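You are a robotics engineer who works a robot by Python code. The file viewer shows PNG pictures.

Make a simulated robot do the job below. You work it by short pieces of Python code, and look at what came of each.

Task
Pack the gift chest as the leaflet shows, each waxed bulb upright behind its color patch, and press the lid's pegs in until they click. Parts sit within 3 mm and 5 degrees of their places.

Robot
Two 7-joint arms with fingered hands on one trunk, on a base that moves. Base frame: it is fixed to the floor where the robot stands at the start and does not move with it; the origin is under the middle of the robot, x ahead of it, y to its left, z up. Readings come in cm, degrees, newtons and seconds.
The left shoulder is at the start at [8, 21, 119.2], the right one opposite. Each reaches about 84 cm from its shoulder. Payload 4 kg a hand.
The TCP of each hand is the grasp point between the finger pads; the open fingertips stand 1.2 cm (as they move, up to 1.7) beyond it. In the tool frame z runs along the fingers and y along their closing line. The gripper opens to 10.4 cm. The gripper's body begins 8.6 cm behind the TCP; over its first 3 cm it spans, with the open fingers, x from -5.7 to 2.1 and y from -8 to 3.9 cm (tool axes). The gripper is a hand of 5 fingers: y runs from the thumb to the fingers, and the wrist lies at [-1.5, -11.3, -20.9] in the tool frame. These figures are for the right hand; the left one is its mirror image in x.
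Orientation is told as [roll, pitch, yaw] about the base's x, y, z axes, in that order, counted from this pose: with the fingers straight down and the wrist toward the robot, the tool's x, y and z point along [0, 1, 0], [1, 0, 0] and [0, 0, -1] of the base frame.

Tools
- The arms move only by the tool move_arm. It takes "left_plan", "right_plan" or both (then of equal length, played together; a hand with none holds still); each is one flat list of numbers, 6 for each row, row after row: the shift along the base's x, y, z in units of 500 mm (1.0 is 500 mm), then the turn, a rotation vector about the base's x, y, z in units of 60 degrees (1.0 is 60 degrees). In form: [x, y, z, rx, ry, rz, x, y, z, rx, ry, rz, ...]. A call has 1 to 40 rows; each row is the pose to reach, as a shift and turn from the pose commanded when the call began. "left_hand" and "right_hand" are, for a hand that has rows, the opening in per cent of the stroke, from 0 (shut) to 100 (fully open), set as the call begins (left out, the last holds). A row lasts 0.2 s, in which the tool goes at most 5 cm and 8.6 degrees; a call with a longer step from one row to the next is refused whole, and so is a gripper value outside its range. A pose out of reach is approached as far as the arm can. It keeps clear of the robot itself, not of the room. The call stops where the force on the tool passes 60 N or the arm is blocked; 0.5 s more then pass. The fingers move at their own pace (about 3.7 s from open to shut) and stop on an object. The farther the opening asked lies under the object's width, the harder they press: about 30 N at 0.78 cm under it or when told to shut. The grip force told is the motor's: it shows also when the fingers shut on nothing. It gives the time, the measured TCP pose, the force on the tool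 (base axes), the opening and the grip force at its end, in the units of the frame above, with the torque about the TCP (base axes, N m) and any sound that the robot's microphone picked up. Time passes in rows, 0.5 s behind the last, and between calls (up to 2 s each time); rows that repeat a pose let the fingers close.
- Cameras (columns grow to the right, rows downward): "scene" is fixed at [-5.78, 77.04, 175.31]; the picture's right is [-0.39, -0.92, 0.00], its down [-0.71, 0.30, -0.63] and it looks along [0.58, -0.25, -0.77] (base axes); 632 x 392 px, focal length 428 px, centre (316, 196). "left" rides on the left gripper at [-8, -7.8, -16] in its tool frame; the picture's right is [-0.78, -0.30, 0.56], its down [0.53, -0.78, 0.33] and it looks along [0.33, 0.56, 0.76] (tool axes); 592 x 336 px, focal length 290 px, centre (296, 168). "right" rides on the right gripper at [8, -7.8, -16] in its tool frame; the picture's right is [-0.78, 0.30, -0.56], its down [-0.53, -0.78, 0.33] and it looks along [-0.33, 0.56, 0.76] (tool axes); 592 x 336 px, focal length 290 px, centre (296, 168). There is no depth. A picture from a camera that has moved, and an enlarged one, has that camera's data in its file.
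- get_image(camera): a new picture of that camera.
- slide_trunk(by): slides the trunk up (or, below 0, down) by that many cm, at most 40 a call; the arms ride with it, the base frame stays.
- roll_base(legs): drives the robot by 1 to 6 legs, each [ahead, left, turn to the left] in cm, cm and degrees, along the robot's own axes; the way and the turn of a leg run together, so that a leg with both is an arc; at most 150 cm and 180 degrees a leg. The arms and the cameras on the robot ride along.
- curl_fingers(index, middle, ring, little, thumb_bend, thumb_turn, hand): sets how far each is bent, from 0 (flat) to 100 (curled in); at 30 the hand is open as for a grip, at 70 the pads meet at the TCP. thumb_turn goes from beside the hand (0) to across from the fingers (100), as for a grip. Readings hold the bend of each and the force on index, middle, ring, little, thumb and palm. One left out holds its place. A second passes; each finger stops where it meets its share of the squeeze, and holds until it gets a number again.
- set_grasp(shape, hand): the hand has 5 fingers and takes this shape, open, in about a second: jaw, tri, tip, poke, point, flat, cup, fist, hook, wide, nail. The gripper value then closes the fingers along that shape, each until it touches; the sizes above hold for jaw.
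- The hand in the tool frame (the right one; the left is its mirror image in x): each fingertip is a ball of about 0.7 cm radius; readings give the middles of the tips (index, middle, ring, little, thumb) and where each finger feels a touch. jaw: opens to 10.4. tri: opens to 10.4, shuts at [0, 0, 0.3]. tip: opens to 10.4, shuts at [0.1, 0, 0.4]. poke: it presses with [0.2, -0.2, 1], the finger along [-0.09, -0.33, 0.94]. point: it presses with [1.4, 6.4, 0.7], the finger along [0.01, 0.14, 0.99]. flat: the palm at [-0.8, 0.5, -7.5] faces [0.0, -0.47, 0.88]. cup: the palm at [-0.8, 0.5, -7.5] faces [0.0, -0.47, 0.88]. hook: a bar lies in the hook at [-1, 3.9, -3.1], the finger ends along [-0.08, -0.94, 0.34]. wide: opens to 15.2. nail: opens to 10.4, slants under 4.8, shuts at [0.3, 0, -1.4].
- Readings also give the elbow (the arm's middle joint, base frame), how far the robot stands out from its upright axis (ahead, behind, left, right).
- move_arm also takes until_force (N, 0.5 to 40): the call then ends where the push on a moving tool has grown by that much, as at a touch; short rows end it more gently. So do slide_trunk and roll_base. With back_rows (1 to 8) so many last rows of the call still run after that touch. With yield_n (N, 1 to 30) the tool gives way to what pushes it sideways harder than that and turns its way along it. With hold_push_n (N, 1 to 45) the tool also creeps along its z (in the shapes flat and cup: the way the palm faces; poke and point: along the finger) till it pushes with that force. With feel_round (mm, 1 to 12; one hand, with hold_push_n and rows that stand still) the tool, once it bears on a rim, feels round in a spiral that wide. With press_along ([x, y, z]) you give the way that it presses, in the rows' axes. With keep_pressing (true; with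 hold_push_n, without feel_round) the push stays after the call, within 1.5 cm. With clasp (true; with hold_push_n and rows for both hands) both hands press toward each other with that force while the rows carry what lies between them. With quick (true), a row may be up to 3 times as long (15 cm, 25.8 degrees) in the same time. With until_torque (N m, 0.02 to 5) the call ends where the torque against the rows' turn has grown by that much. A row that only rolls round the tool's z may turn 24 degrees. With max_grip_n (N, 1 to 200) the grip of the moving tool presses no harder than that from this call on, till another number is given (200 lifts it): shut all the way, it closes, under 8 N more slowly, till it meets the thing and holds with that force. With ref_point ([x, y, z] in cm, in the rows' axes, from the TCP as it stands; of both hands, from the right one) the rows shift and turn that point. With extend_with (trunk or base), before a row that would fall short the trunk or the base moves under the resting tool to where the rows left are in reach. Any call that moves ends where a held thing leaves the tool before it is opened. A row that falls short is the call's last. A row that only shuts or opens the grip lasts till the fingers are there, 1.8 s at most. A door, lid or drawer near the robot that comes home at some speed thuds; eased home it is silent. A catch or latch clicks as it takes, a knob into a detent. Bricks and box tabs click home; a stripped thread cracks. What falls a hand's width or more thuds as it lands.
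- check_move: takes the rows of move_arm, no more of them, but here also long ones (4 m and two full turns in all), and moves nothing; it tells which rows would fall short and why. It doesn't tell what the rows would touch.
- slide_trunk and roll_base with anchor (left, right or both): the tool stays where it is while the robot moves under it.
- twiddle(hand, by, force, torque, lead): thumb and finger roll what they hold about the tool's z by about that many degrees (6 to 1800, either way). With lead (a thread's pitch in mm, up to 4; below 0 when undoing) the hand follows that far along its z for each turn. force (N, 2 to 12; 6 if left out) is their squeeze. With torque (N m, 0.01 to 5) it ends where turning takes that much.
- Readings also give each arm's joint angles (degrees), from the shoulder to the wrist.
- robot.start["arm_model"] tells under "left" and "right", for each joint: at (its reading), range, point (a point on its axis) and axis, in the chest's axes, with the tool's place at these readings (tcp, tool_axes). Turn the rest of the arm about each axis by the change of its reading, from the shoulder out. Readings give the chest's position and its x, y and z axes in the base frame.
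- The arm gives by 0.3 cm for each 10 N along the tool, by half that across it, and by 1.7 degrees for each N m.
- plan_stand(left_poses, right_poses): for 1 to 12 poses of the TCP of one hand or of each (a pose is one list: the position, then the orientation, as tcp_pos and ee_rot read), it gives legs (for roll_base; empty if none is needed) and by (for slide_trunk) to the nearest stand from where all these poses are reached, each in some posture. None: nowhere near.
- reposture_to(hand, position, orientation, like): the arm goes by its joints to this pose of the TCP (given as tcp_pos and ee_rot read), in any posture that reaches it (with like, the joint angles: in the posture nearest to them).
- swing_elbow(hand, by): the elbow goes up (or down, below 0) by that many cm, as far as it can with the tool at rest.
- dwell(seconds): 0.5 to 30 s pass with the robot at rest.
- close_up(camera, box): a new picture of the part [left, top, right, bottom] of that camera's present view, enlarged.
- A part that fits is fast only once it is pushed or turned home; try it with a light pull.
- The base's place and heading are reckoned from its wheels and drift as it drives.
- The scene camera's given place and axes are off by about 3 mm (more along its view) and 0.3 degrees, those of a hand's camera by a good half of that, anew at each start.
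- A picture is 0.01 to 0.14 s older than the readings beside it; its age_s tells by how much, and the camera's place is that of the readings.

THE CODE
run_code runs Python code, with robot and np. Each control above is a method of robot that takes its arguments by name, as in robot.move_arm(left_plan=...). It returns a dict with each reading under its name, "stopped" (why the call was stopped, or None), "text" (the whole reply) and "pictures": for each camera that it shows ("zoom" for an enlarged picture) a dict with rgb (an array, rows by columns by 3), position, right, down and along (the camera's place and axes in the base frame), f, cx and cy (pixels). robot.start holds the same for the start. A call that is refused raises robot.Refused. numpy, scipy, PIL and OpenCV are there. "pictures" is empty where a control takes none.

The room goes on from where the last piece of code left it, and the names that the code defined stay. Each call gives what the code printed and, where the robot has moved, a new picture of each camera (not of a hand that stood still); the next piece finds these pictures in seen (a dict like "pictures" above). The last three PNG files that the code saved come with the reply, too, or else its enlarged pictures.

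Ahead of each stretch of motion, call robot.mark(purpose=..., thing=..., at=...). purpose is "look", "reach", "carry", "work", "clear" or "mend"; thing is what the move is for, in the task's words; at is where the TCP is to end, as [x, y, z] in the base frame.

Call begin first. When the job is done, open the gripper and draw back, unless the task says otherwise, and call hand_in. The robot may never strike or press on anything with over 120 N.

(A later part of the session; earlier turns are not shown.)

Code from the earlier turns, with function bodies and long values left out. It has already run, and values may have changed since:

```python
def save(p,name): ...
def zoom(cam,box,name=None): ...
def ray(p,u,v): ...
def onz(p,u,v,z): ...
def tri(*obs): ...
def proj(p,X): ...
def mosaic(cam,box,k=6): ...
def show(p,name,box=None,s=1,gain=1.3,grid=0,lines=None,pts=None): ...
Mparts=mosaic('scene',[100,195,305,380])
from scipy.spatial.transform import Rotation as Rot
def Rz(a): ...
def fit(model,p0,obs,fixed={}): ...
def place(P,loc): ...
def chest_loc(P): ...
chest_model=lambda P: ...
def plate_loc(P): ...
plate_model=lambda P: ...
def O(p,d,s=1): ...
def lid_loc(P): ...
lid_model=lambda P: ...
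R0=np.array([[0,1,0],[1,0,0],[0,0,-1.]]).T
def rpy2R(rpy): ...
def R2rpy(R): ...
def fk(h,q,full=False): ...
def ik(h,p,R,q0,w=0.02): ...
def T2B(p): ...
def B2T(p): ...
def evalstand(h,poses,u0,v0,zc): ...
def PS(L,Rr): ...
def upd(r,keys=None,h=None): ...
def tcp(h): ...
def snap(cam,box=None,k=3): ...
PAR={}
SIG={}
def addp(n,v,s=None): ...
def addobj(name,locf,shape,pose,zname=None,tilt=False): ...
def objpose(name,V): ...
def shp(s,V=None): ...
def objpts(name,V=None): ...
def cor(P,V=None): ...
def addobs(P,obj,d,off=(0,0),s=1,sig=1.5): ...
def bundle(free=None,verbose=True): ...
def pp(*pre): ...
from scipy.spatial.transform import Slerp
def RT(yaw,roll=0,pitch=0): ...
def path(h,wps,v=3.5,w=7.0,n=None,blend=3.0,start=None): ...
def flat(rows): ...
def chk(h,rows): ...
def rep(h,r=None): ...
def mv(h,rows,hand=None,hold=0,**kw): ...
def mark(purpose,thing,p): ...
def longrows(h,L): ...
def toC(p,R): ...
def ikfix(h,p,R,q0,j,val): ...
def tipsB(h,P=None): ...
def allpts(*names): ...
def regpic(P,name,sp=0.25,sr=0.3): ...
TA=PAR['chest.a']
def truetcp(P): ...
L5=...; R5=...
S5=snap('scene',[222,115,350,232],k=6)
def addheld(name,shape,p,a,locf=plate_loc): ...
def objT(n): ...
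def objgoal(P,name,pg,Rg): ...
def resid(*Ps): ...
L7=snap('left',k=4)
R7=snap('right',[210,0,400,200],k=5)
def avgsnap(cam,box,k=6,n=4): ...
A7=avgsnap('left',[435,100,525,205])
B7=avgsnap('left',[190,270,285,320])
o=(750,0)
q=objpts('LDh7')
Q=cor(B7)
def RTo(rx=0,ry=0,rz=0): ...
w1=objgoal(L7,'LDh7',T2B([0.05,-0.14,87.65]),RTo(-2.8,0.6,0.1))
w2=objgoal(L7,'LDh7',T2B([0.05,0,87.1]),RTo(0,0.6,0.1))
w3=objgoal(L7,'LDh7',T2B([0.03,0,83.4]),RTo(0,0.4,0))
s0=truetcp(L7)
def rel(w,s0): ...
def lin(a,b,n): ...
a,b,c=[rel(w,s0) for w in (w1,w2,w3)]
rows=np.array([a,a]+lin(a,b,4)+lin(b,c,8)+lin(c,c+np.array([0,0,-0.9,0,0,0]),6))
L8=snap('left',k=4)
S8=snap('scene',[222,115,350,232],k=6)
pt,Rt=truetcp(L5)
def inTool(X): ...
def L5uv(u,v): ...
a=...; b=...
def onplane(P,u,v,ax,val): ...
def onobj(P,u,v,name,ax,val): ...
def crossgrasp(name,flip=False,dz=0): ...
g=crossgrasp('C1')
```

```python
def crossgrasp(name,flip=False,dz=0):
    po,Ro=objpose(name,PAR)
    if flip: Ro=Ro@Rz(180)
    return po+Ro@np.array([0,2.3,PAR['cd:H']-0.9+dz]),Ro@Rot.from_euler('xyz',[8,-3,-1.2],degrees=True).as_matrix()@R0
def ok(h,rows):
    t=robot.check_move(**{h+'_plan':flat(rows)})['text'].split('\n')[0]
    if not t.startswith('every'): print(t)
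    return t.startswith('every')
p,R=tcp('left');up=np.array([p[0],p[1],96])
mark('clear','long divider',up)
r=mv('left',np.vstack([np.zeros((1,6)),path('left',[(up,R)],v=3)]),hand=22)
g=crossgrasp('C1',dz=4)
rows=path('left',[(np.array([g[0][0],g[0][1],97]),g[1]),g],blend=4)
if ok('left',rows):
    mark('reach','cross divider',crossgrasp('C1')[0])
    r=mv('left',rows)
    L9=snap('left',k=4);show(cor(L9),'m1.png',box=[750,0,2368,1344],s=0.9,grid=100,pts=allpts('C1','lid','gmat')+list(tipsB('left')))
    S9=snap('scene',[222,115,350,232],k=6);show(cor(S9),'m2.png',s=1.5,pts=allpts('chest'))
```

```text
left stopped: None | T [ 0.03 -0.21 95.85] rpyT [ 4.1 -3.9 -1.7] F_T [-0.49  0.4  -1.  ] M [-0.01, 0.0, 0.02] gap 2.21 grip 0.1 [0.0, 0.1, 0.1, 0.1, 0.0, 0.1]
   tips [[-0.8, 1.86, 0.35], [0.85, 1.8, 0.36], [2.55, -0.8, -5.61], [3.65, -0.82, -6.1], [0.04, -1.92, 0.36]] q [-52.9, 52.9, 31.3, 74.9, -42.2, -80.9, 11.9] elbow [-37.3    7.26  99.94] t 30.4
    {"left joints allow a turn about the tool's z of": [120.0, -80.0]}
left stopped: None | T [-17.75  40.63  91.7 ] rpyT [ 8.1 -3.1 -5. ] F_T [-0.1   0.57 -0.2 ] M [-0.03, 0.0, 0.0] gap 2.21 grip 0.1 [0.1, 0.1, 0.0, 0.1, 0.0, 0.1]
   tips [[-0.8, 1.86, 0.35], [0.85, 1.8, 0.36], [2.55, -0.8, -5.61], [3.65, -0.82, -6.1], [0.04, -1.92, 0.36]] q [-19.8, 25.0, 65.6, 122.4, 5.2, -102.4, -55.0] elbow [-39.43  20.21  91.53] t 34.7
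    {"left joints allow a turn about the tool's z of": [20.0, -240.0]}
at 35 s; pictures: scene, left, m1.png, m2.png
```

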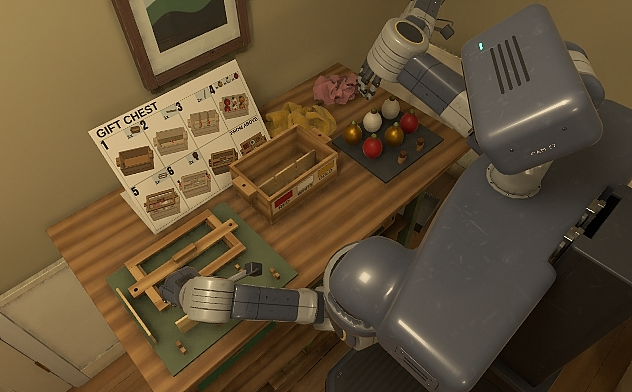

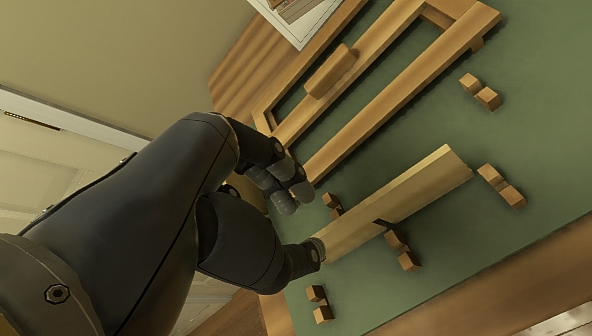

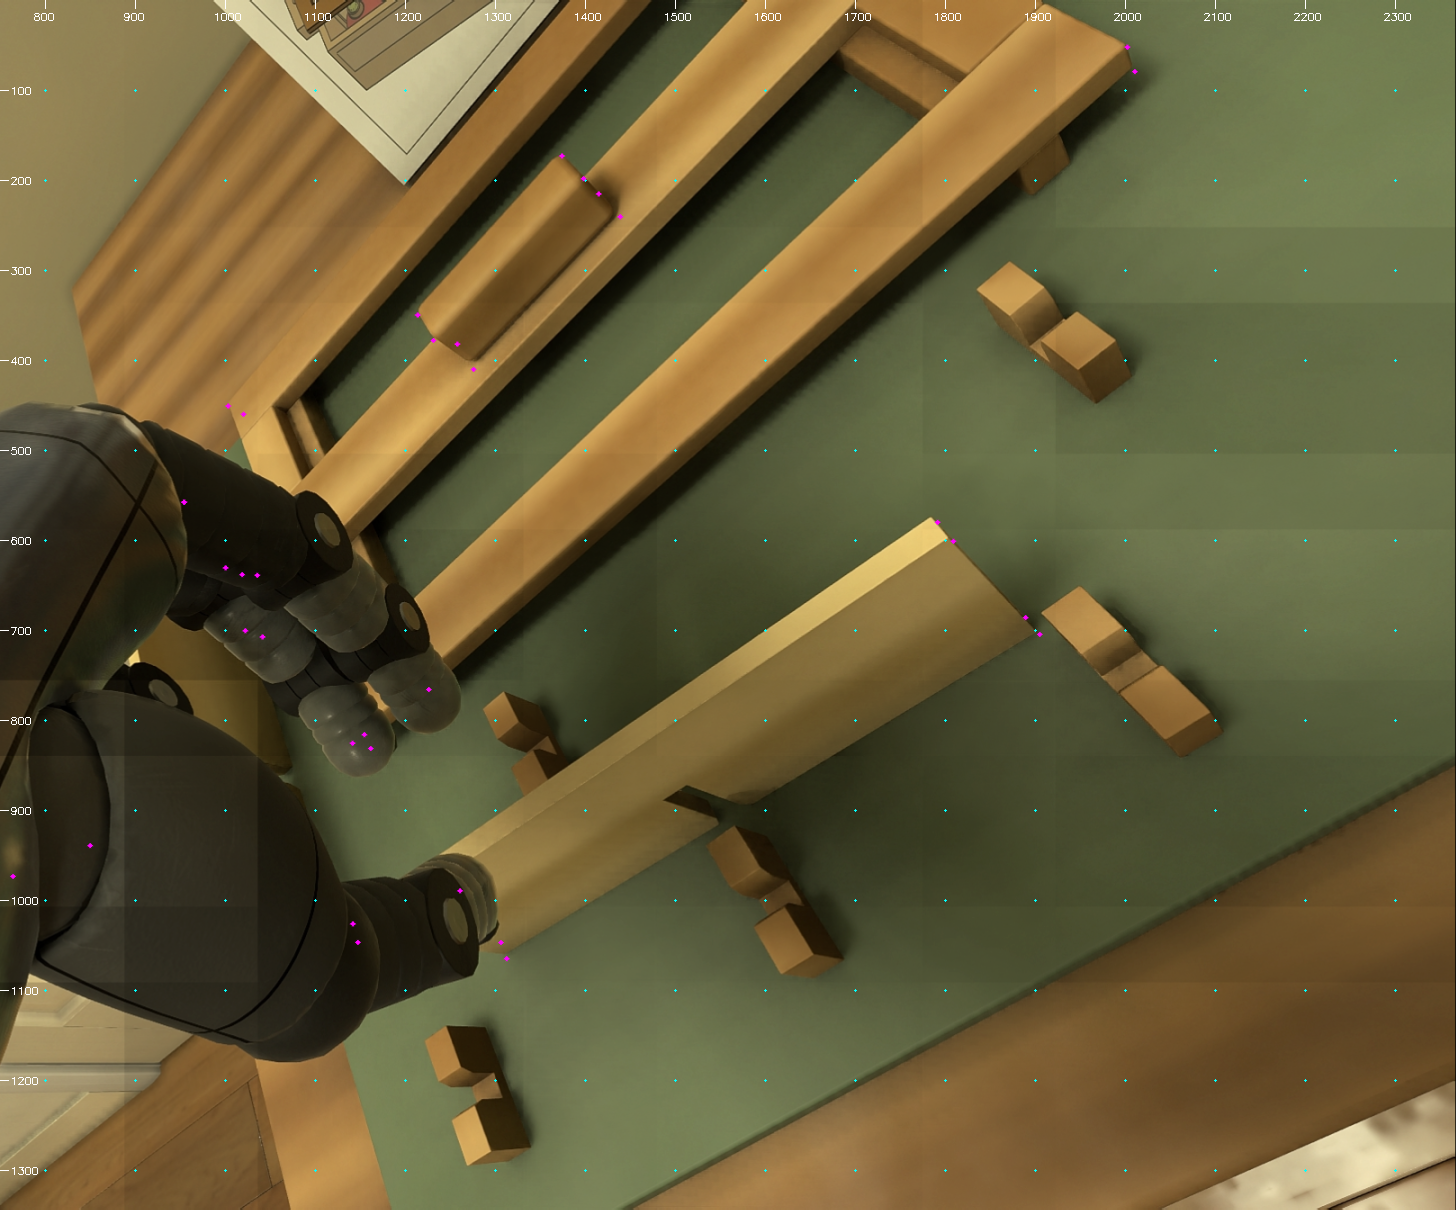

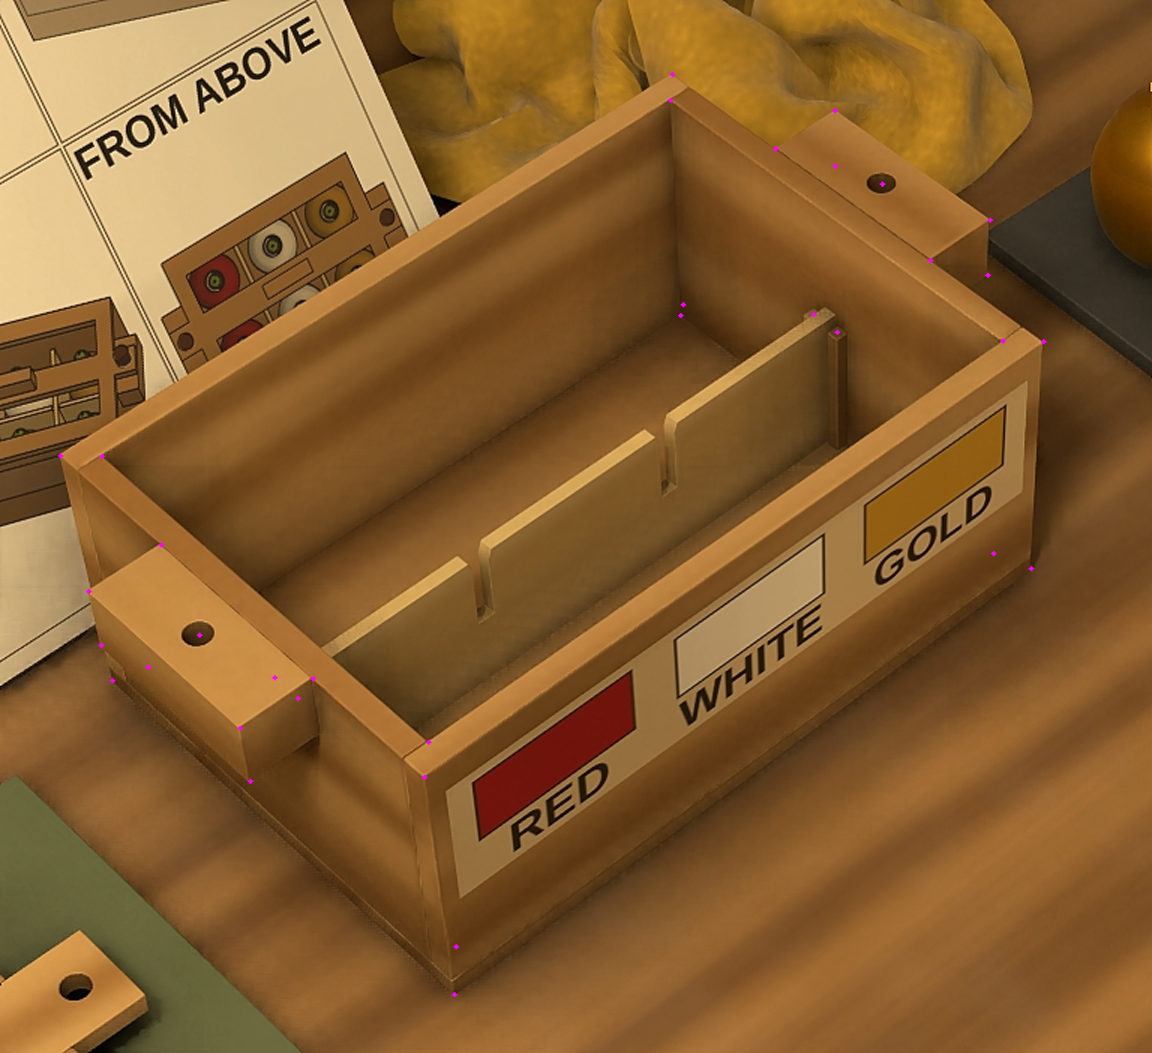

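```python
regpic(L9,'L9');o=(750,0)
addobs(L9,'C1',dict(FR=(931,517),NR=(948,537),bNR=(1038,631)),o,0.9)
addobs(L9,'lid',dict(NR=(1125,44),FL=(228,402)),o,0.9,sig=2)
bundle(['L9'],False);pp('L9');resid(L9)
g=crossgrasp('C1');print(B2T(truetcp(L9)[0]),B2T(g[0]))
r=mv('left',path('left',[g],v=1.5,start=truetcp(L9)))
r=mv('left',np.zeros((1,6)),hand=0,max_grip_n=20)
L10=snap('left',[230,100,530,336],k=3);show(cor(L10),'m1.png',grid=100,pts=allpts('C1')+list(tipsB('left')))
p,R=tcp('left')
def crossplace(v,z): 
    Ro=Rz(TA-90);return T2B([0,v,z])+Ro@np.array([0,2.3,PAR['cd:H']-0.9]),Ro@Rot.from_euler('xyz',[8,-3,-1.2],degrees=True).as_matrix()@R0
rows=path('left',[(np.array([p[0],p[1],100]),R),crossplace(-3.82,94.2)],v=3,w=6,blend=4);print(len(rows),ok('left',rows))
```

```text
{'L9.p0': -0.09, 'L9.r0': 0.11, 'L9.p1': -0.09, 'L9.r1': -0.11, 'L9.p2': -0.1, 'L9.r2': 0.14}
L9 C1 rms 1.2 {}
L9 lid rms 0.7 {}
[-17.86  40.62  91.64] [-17.78  40.74  87.54]
left stopped: None | T [-17.64  40.8   87.58] rpyT [ 7.7 -2.8 -5.5] F_T [ 0.39 -1.22 -0.3 ] M [0.02, 0.02, 0.0] gap 2.21 grip 0.0 [0.0, 0.1, 0.0, 0.1, 0.1, 0.0]
   tips [[-0.8, 1.86, 0.35], [0.85, 1.8, 0.36], [2.55, -0.8, -5.61], [3.65, -0.82, -6.1], [0.04, -1.92, 0.36]] q [-26.3, 15.9, 70.8, 118.6, 11.9, -93.2, -51.9] elbow [-43.94  20.99  90.35] t 36.1
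    {"left joints allow a turn about the tool's z of": [30.0, -240.0]}
left stopped: None | T [-17.64  40.79  87.57] rpyT [ 7.7 -2.7 -5.6] F_T [ 0.09 -0.04  0.2 ] M [0.01, 0.01, 0.0] gap 0.0 grip 20.3 [8.7, 10.7, 0.1, 0.0, 19.3, 0.1]
   tips [[-0.95, 0.59, 0.39], [0.6, 0.63, 0.33], [2.53, -0.72, -6.0], [3.69, -0.68, -6.66], [-0.16, -0.79, 0.22]] q [-26.3, 15.9, 70.8, 118.6, 11.8, -93.3, -51.9] elbow [-43.94  20.99  90.35] t 37.6
    {'left_mean force': [0.13, -0.11, -0.26], 'left_touch': [[-0.9, 0.21, 0.37], [0.59, 0.24, 0.26], None, None, [-0.15, -0.34, 0.39]], 'right_mean force': [-0.19, -0.15, 0.25], "left joints allow a turn about the tool's z of": [30.0, -240.0]}
22 True
at 38 s; pictures: scene, left, m1.png
```

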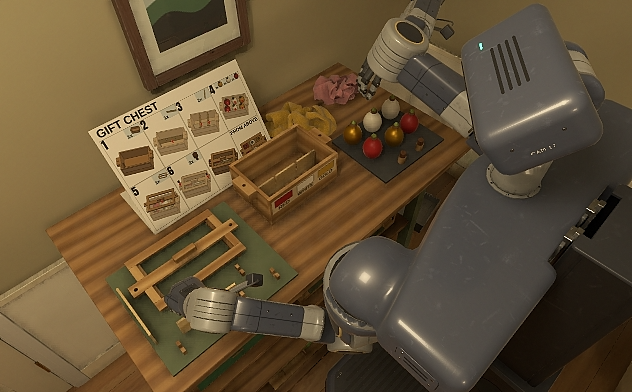

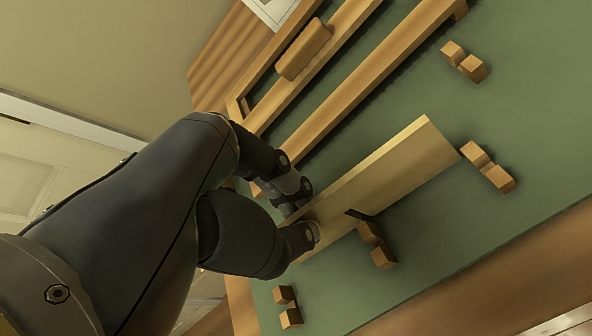

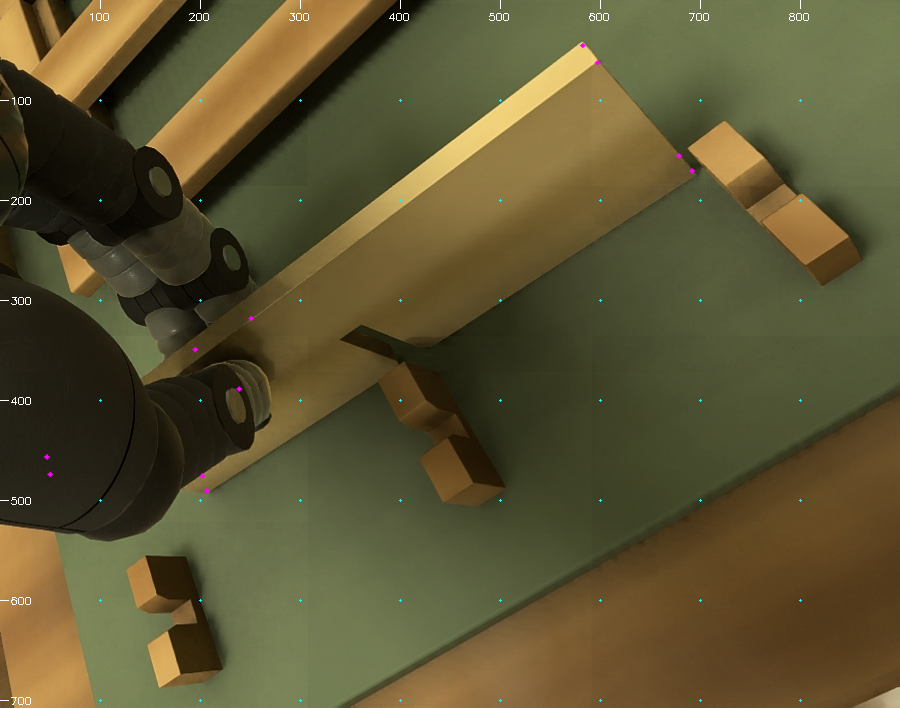

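```python
mark('carry','cross divider',crossplace(-3.82,82.8)[0])
r=mv('left',rows)
L11=snap('left',k=4);R11=snap('right',[210,0,400,200],k=5);S11=snap('scene',[222,115,350,232],k=6)
show(cor(L11),'m1.png',box=[750,0,2368,1344],s=0.9,gain=1.6,grid=100,pts=allpts('chest'));show(R11,'m2.png',grid=100,gain=1.6);show(S11,'m3.png',s=1.5)
```

```text
left stopped: None | T [ 2.31 -3.65 98.86] rpyT [  8.1  -3.2 -91.3] F_T [ 0.37 -0.14  0.  ] M [-0.01, 0.0, 0.02] gap 0.13 grip 20.1 [10.1, 10.1, 0.0, 0.0, 20.2, 0.0]
   tips [[-0.73, 0.74, 0.43], [1.34, 0.55, 0.38], [2.5, -0.43, -6.51], [3.74, -0.64, -7.02], [0.0, -0.77, 0.22]] q [-39.9, 82.8, 72.1, 45.5, -31.5, -92.1, -93.5] elbow [-28.94   5.38 114.95] t 43.4
    {'left_touch': [[-0.77, 0.27, 0.42], [1.14, 0.1, 0.33], None, None, [0.15, -0.34, 0.36]], "left joints allow a turn about the tool's z of": [30.0, -160.0]}
at 43 s; pictures: scene, left, m1.png, m2.png, m3.png
```

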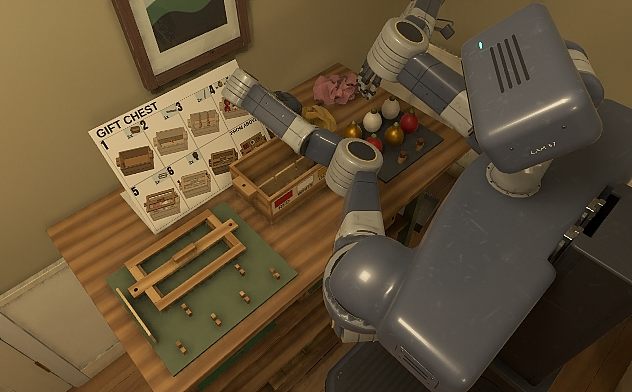

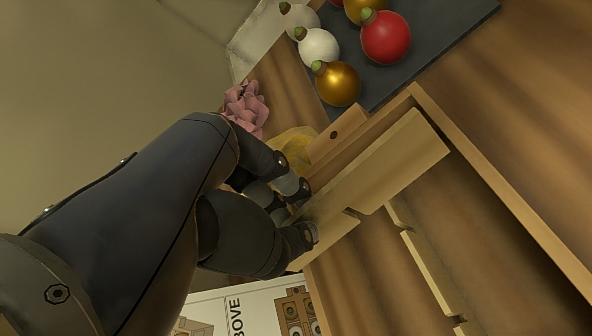

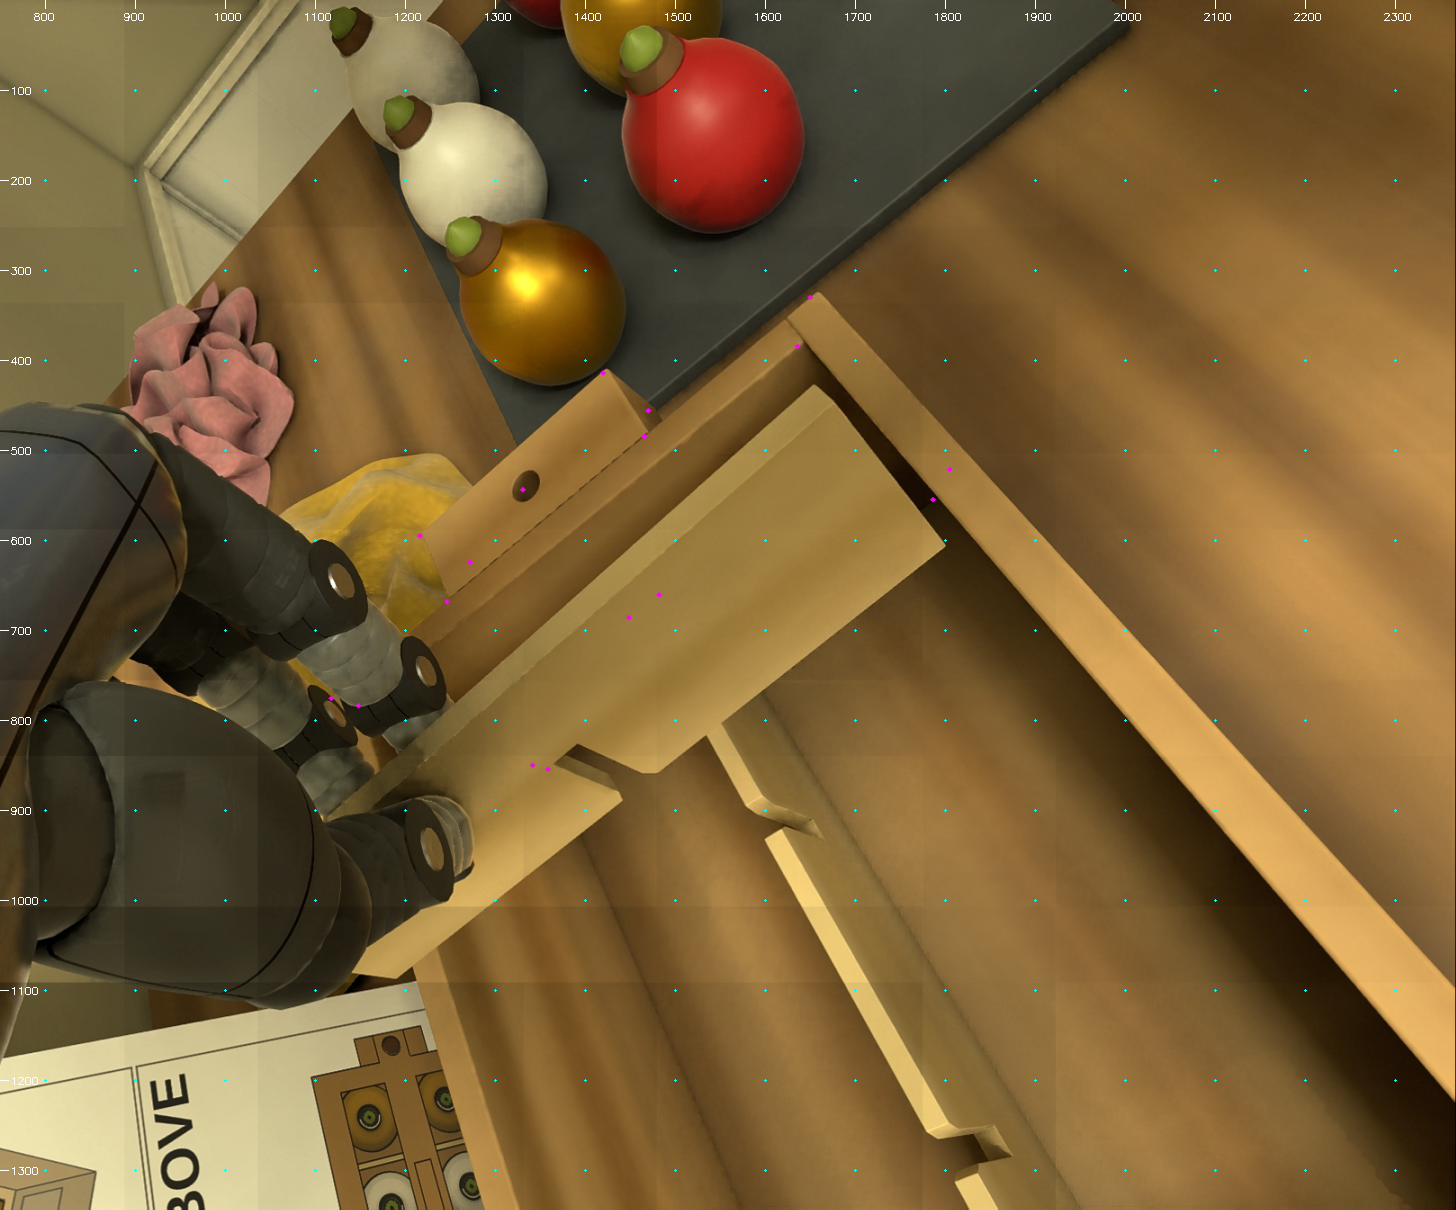

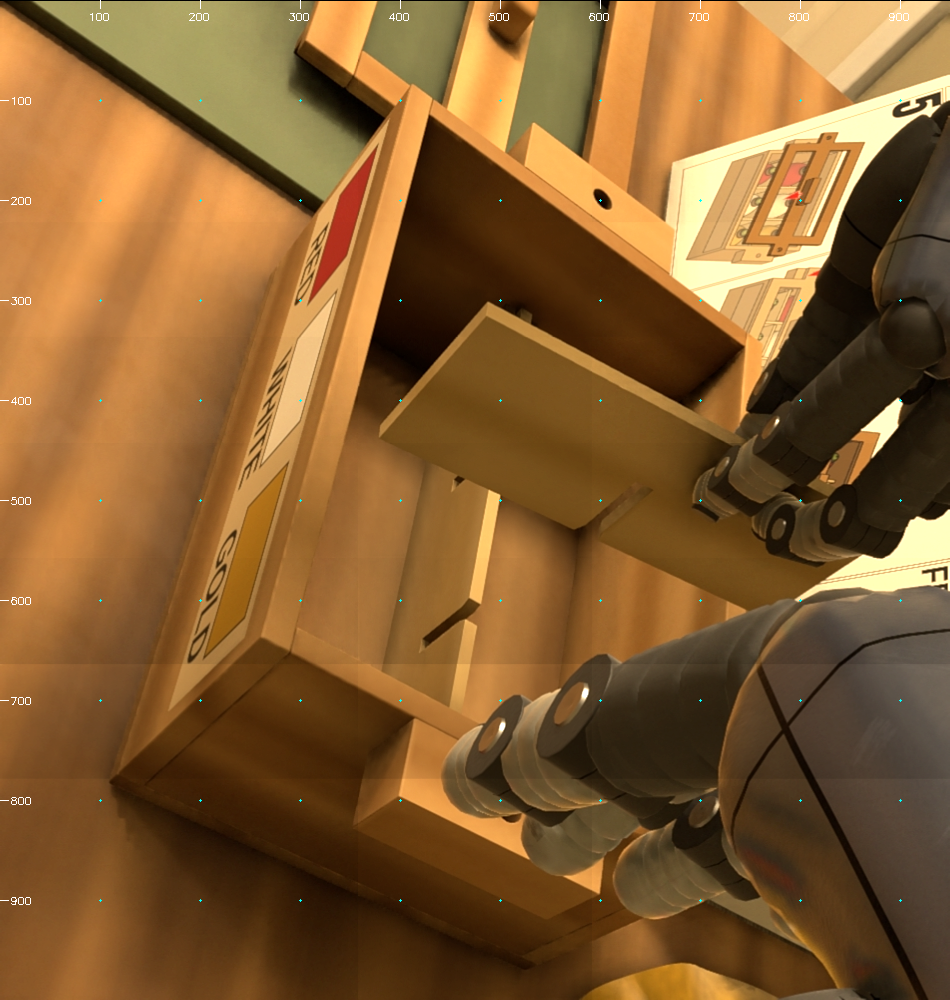

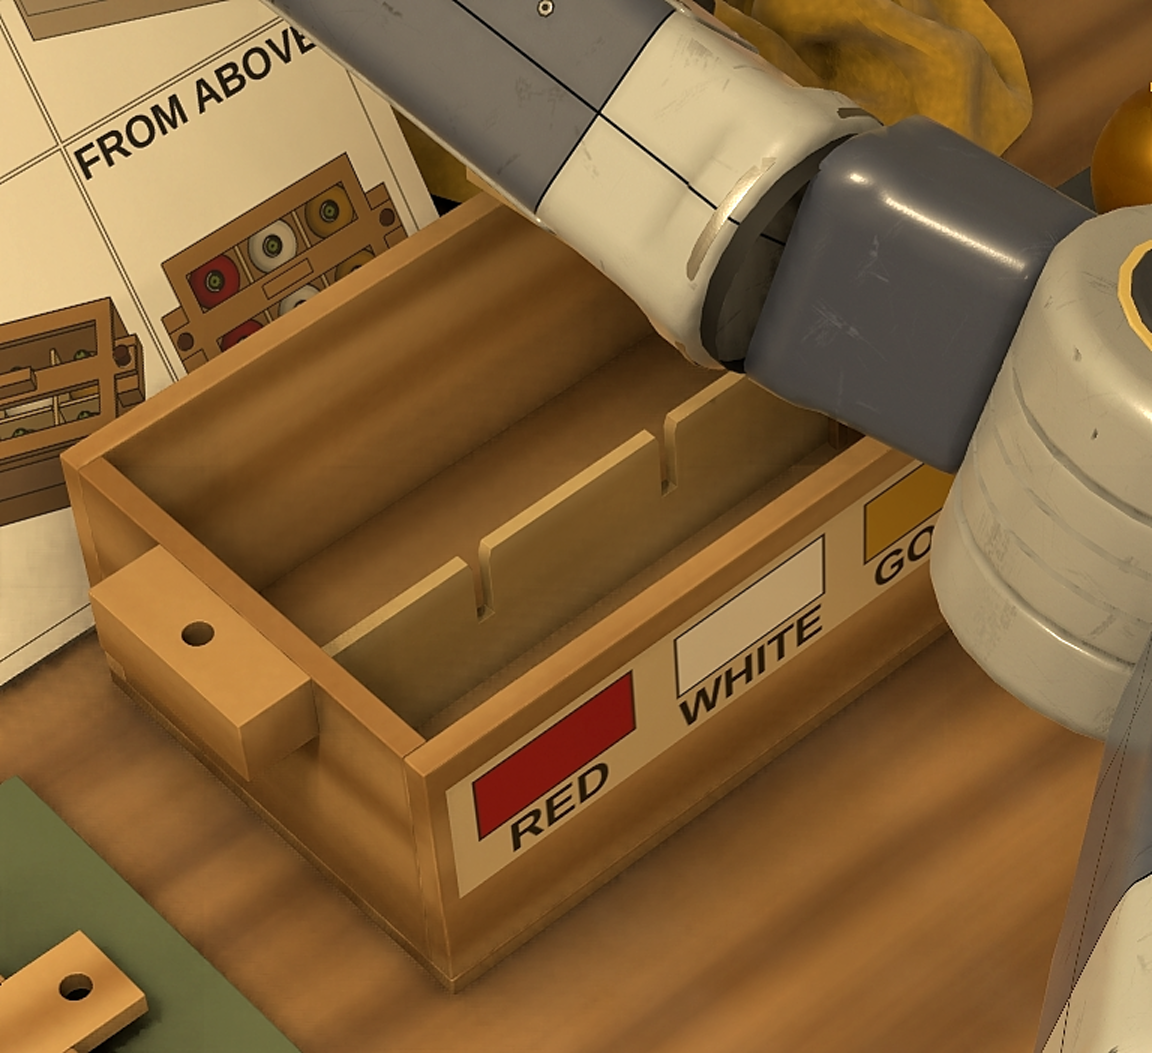

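```python
def ld_loc(P):
    d=plate_loc(P)
    for s,sv in (('R',-1),('L',1)):
        for e,se in (('a',-1),('b',1)):
            for f,sf in (('N',-1),('F',1)):
                d['m'+s+e+f]=(sf*P['t']/2,sv*P['s']+se*P['mw'],P['H']);d['r'+s+e+f]=(sf*P['t']/2,sv*P['s']+se*P['rw'],P['rz'])
    return d
def cd_loc(P):
    d=plate_loc(P)
    for e,se in (('a',-1),('b',1)):
        for f,sf in (('N',-1),('F',1)):
            d['m'+e+f]=(sf*P['t']/2,se*P['mw'],0);d['r'+e+f]=(sf*P['t']/2,se*P['rw'],P['rz'])
    return d
addp('ld2:s',3.82,0.05);addp('ld2:mw',0.5,0.1);addp('ld2:rw',0.31,0.05);addp('ld2:rz',2.75,0.1)
addp('cd:mw',0.5,0.1);addp('cd:rw',0.31,0.05);addp('cd:rz',2.8,0.1)
ZF=PAR['ztab']+PAR['ch:fl']
addheld('LDp','ld2',T2B([0,0,ZF]),TA,ld_loc);SIG['LDp.z']=0.05;SIG['LDp.rx']=0.1
addheld('Ch11','cd',T2B([0,-3.82,94.2]),TA-90,cd_loc)
regpic(L11,'L11');regpic(R11,'R11');o=(750,0)
RCH=dict(NL=(412,84),iNL=(429,114),NR=(262,637),iNR=(297,626),bNR=(110,780),eNL=(533,122),erNR=(415,718),eNR=(399,797),ebNR=(354,827),eFR=(599,893),hL=(602,198.5))
addobs(L11,'chest',dict(NR=(818,292),iNR=(804,341),eNR=(607,368),erNR=(649,432),eFR=(421,533),erFR=(448,599),hR=(526,486)),o,0.9)
addobs(L11,'LDp',dict(mRaF=(747,808),mRaN=(764,797),mRbF=(765,839),mRbN=(782,828),mLaF=(927,1133),mLaN=(946,1123),mLbF=(955,1182),mLbN=(975,1172),rRbN=(826,838),rLbN=(1012,1155),rLaN=(996,1127)),o,0.9)
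addobs(S9,'LDp',dict(mRaN=(675,421),mRbN=(655,436),mRbF=(647,430),mLaN=(490,548),mLbN=(466,563),mLbF=(457,556),rRbN=(663,496),rLbN=(479,622),rLaN=(493,611),FR=(825,308),NR=(834,315)),s=1.5)
addobs(R11,'chest',RCH)
addobs(R11,'LDp',dict(mRbN=(467,597),mRbF=(480,603),mRaN=(463,620),mRaF=(476,626)))
addobs(L11,'Ch11',dict(FR=(815,384),NR=(833,399),bNR=(945,546),bNL=(398,978),maN=(657,772),mbN=(622,800),raN=(577,744),rbN=(554,764)),o,0.9)
addobs(R11,'Ch11',dict(NR=(488,302),FR=(485,313),bFR=(379,436),maF=(576,530),mbF=(599,540)))
bundle(['Ch11','LDp','L11','R11','ld2:m','ld2:r','ld2:s','cd:m','cd:r'],False);pp('L11','R11','ld2','cd');objT('Ch11');objT('LDp');resid(L11,R11,S9)
def slot(s):
    q=objpts('LDp');return np.mean([q['m'+s+e+f] for e in 'ab' for f in 'NF'],0),np.mean([q['r'+s+e+f] for e in 'ab' for f in 'NF'],0)
print([B2T(x) for x in slot('R')],[B2T(x) for x in slot('L')])
```

```text
{'cd:L': 14.54, 'cd:H': 5.54, 'cd:t': 0.44, 'ld2:L': 22.2, 'ld2:H': 5.58, 'ld2:t': 0.43, 'ld2:s': 3.8, 'ld2:mw': 0.46, 'ld2:rw': 0.28, 'ld2:rz': 2.79, 'cd:mw': 0.47, 'cd:rw': 0.3, 'cd:rz': 2.79, 'L11.p0': 0.17, 'L11.r0': -0.01, 'L11.p1': -0.06, 'L11.r1': -0.1, 'L11.p2': -0.17, 'L11.r2': 0.02, 'R11.p0': -0.1, 'R11.r0': -0.0, 'R11.p1': -0.15, 'R11.r1': -0.04, 'R11.p2': -0.05, 'R11.r2': 0.23}
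Ch11 T [ 0.17 -3.92 94.14] rpyT [  2.46   0.98 -83.77]
LDp T [-0.13 -0.14 82.75] rpyT [ 0.03  1.45 -0.16]
L11 chest rms 0.7 {}
L11 LDp rms 1.1 {}
scene LDp rms 0.7 {}
R11 chest rms 0.8 {}
R11 LDp rms 1.5 {}
L11 Ch11 rms 1.0 {}
R11 Ch11 rms 1.6 {'maF': [-2.0, -3.0]}
[array([-0.  , -3.94, 88.33]), array([-0.07, -3.94, 85.54])] [array([ 0.02,  3.65, 88.33]), array([-0.05,  3.66, 85.55])]
at 43 s; pictures: none, as the robot has not moved
```

```python
w1=objgoal(L11,'Ch11',T2B([-0.02,-3.94,93.2]),RTo(0,0,-90));w2=objgoal(L11,'Ch11',T2B([-0.02,-3.94,88.8]),RTo(0,0,-90))
rows=path('left',[w1,w2],v=0.7,w=2,blend=0.2,start=truetcp(L11))
if ok('left',rows):
    r=mv('left',rows,until_force=4)
    L12=snap('left',k=4);R12=snap('right',[210,0,400,200],k=5)
    show(L12,'m1.png',box=[750,0,2368,1344],s=0.9,gain=1.6,grid=100);show(R12,'m2.png',grid=100,gain=1.6)
```

```text
left stopped: None | T [ 2.31 -3.84 93.34] rpyT [  5.5  -4.6 -97.2] F_T [-1.26 -0.48 -0.6 ] M [-0.01, -0.03, 0.0] gap 0.03 grip 20.1 [4.7, 11.5, 0.1, 0.1, 16.2, 0.1]
   tips [[-0.75, -0.21, 0.14], [0.54, 0.91, 0.51], [2.5, -0.43, -6.51], [3.74, -0.64, -7.02], [1.07, -0.47, 0.01]] q [-33.8, 78.8, 73.2, 34.3, -27.9, -89.3, -98.0] elbow [-26.95   8.16 113.03] t 46.6
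    {'left_touch': [[-0.35, -0.49, -0.1], [0.81, 0.6, 0.43], None, None, [0.79, -0.07, 0.06]], "left joints allow a turn about the tool's z of": [10.0, -170.0]}
at 47 s; pictures: scene, left, m1.png, m2.png
```

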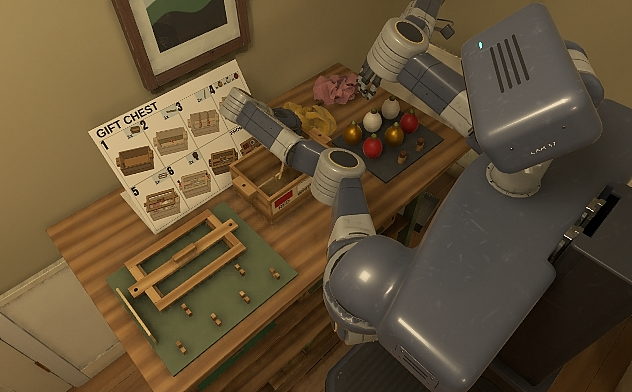

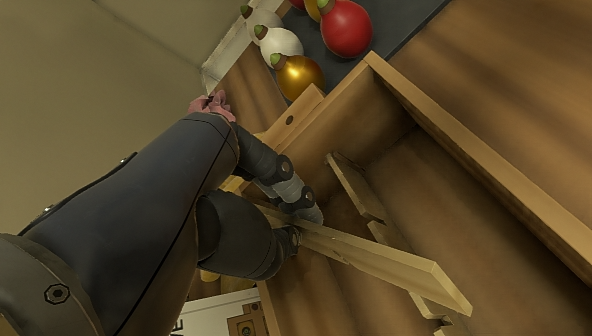

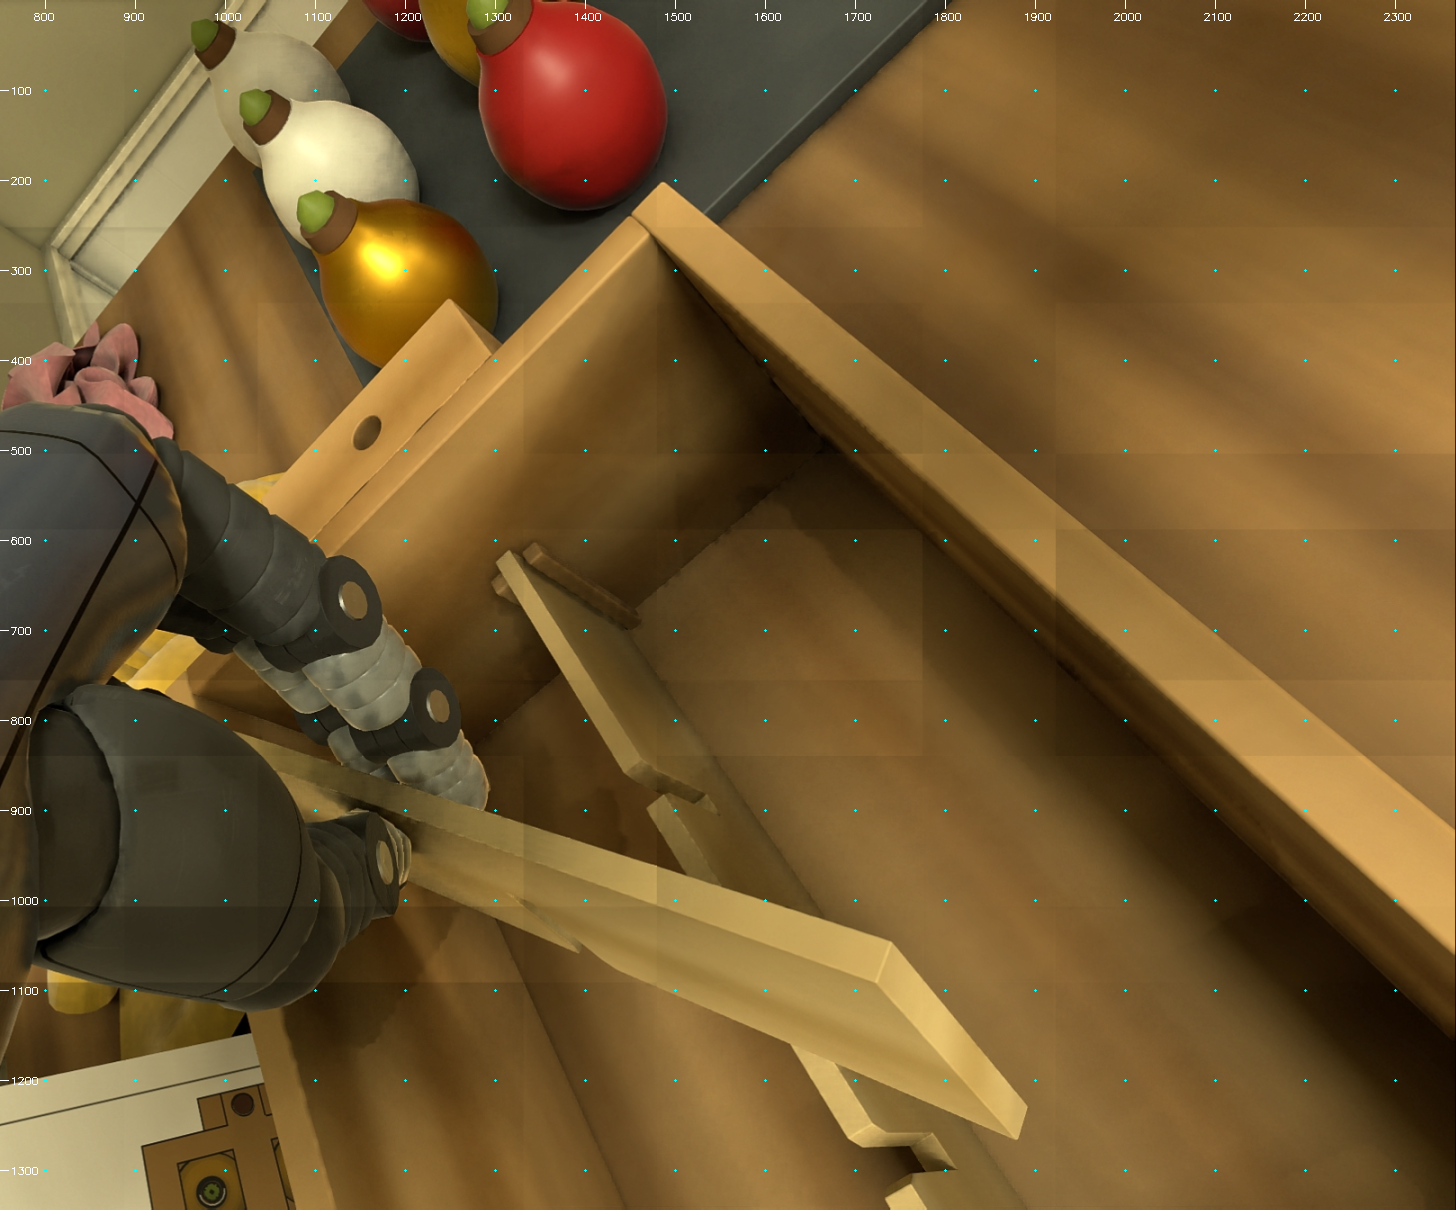

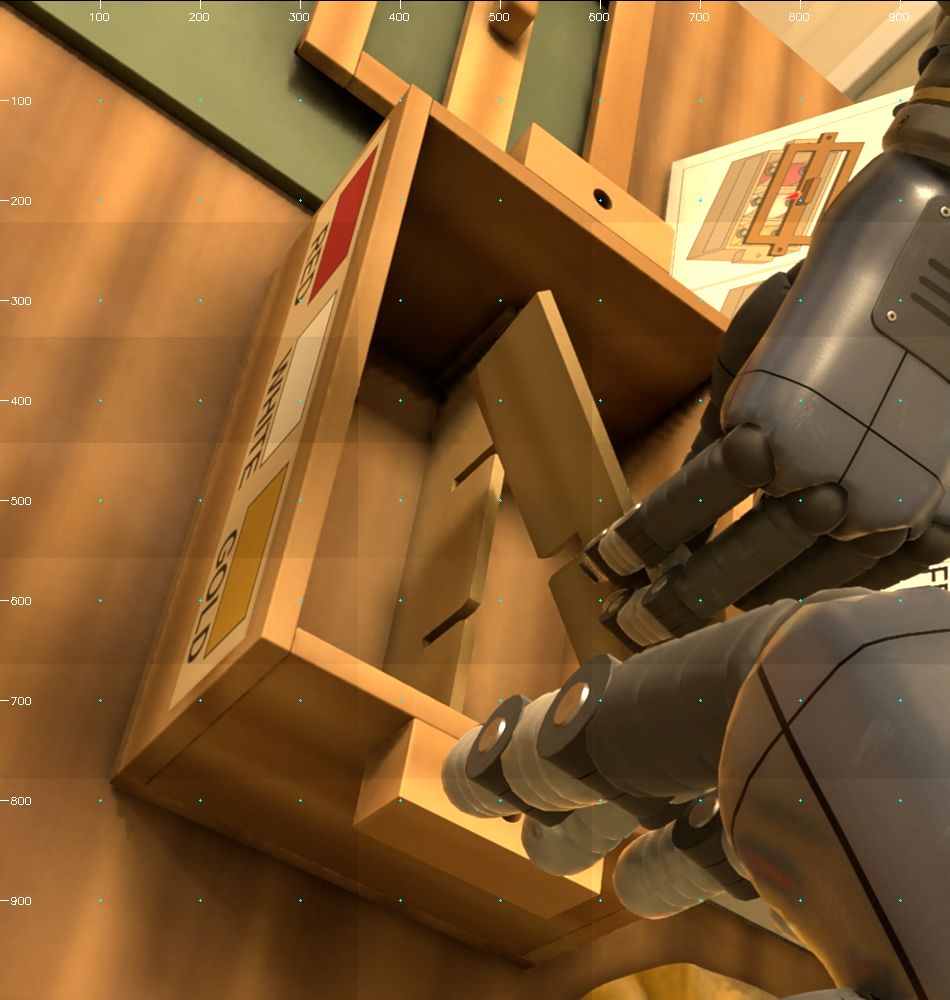

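```python
addheld('Ch12','cd',T2B([1,-2,88.8]),TA-135,cd_loc)
regpic(L12,'L12');regpic(R12,'R12');o=(750,0)
addobs(L12,'chest',dict(NR=(663,182),iNR=(651,233),eNR=(449,298),erNR=(493,353),hR=(367,433)),o,0.9)
addobs(L12,'LDp',dict(NR=(511,550),FR=(497,564),mRaF=(624,773),mRaN=(641,760),mRbF=(647,807),mRbN=(664,795),mLaF=(849,1139),mLaN=(868,1126),mLbF=(885,1196),mLbN=(906,1182)),o,0.9)
addobs(R12,'chest',RCH)
addobs(L12,'Ch12',dict(FR=(891,942),NR=(877,982),bFR=(1028,1107),bNR=(1017,1140),mbN=(579,952),maN=(616,969)),o,0.9)
addobs(R12,'Ch12',dict(NR=(550,290),FR=(537,293),bFR=(468,374),maF=(540,558),mbF=(549,580)))
bundle(['Ch12','L12','R12'],False);pp('L12','R12');objT('Ch12');resid(L12,R12)
pt,Rt=truetcp(L12);po,Ro=objpose('Ch12',PAR);print('normal in tool',Rt.T@Ro[:,0],'origin',Rt.T@(po-pt))
for t in tipsB('left'): print(Ro.T@(t-po))
r=robot.get_image(camera='left');print(r['text'][:700]);save(r['pictures']['left'],'m1.png')
g=objgoal(L12,'Ch12',T2B([-0.05,-3.94,82.75]),RTo(0,0,-90));print(B2T(g[0]),R2rpy(Rz(-TA)@g[1]))
for n,x in dict(littlePIP=(4.2,1.3,-4),littleMCP=(4.6,2.8,-7.5),ringPIP=(2.7,1.5,-3.8),midPIP=(1,2.6,-3.5)).items(): print(n,B2T(g[0]+g[1]@np.array(x)))
```

```text
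{'L12.p0': 0.15, 'L12.r0': -0.14, 'L12.p1': -0.03, 'L12.r1': -0.0, 'L12.p2': -0.09, 'L12.r2': 0.1, 'R12.p0': -0.16, 'R12.r0': -0.08, 'R12.p1': -0.16, 'R12.r1': -0.07, 'R12.p2': 0.05, 'R12.r2': 0.18}
Ch12 T [ 2.15 -1.26 89.27] rpyT [  -5.     15.39 -141.45]
L12 chest rms 0.8 {}
L12 LDp rms 1.4 {'FR': [1.0, -3.0]}
R12 chest rms 0.7 {}
L12 Ch12 rms 1.0 {}
R12 Ch12 rms 1.1 {}
normal in tool [-0.7   0.67  0.26] origin [-0.99 -2.94  3.69]
[0.77 1.09 4.31]
[0.71 2.84 4.28]
[-3.34  1.88 10.41]
[-4.48  2.52 10.79]
[-0.71  2.19  4.29]
taken
[ 1.86 -4.26 87.17] [ -1.99 -19.17 -44.75]
littlePIP [ 4.88 -1.16 91.23]
littleMCP [ 5.44 -0.98 95.02]
ringPIP [ 3.99 -2.39 91.16]
midPIP [ 3.58 -4.39 91.29]
at 47 s; pictures: m1.png
```

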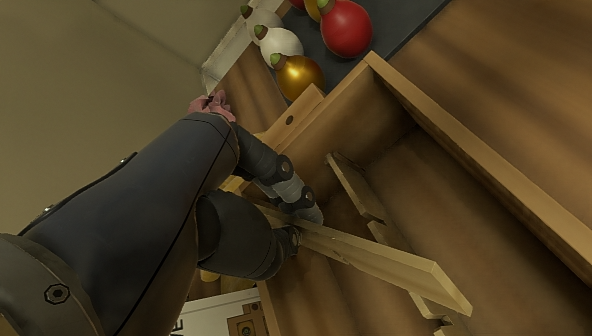

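```python
po,Ro=objpose('Ch12',PAR);pg=T2B([-0.03,-3.94,89.1]);Rg=RTo(0,0,-90)
sl=Slerp([0,1],Rot.from_matrix([Ro,Rg]));n=13;rows=[];s0=truetcp(L12);loc=cd_loc(shp('cd'))
for i in range(1,n+1):
    t=i/n;t=t*t*(3-2*t);tp=1-(1-t)**1.5
    p_=po+(pg-po)*tp+np.array([0,0,0.3*np.sin(np.pi*t)]);R_=sl(t).as_matrix()
    rows.append(rel(objgoal(L12,'Ch12',p_,R_),s0))
    C=np.array([B2T(p_+R_@np.array(loc[k])) for k in ('bFR','bNR','bFL','bNL')]);print(C[:,0].min().round(2),C[:,0].max().round(2),C[:,2].min().round(2),end=' | ')
rows=np.array(rows)
if ok('left',rows):
    mark('mend','cross divider',objgoal(L12,'Ch12',pg,Rg)[0])
    r=mv('left',rows,until_force=4)
    L13=snap('left',k=4);R13=snap('right',[210,0,400,200],k=5)
    show(L13,'m1.png',box=[750,0,2368,1344],s=0.9,gain=1.6,grid=100);show(R13,'m2.png',grid=100,gain=1.6)
```

```text
-2.8 6.98 88.64 | -3.16 7.05 88.74 | -3.7 7.14 88.88 | -4.33 7.24 89.04 | -5.0 7.33 89.19 | -5.64 7.39 89.3 | -6.2 7.42 89.36 | -6.65 7.41 89.36 | -6.97 7.38 89.28 | -7.17 7.32 89.2 | -7.27 7.28 89.14 | -7.3 7.25 89.11 | -7.3 7.24 89.1 | left stopped: None | T [ 1.64 -4.28 93.68] rpyT [ -1.4 -18.8 -45.4] F_T [0.61 0.19 0.5 ] M [-0.01, 0.0, 0.0] gap 0.06 grip 19.8 [10.5, 9.8, 0.0, 0.0, 20.4, 0.0]
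   tips [[-0.81, 0.56, 0.3], [0.84, 0.54, 0.25], [2.5, -0.43, -6.51], [3.74, -0.64, -7.02], [-0.35, -0.83, 0.34]] q [-60.4, 73.6, 88.8, 75.8, -20.2, -65.5, -74.5] elbow [-37.69  -0.27 110.9 ] t 49.6
    {'left_touch': [[-0.89, 0.2, 0.31], [0.66, 0.15, 0.31], None, None, [-0.3, -0.42, 0.33]], "left joints allow a turn about the tool's z of": [90.0, -50.0]}
at 50 s; pictures: scene, left, m1.png, m2.png
```

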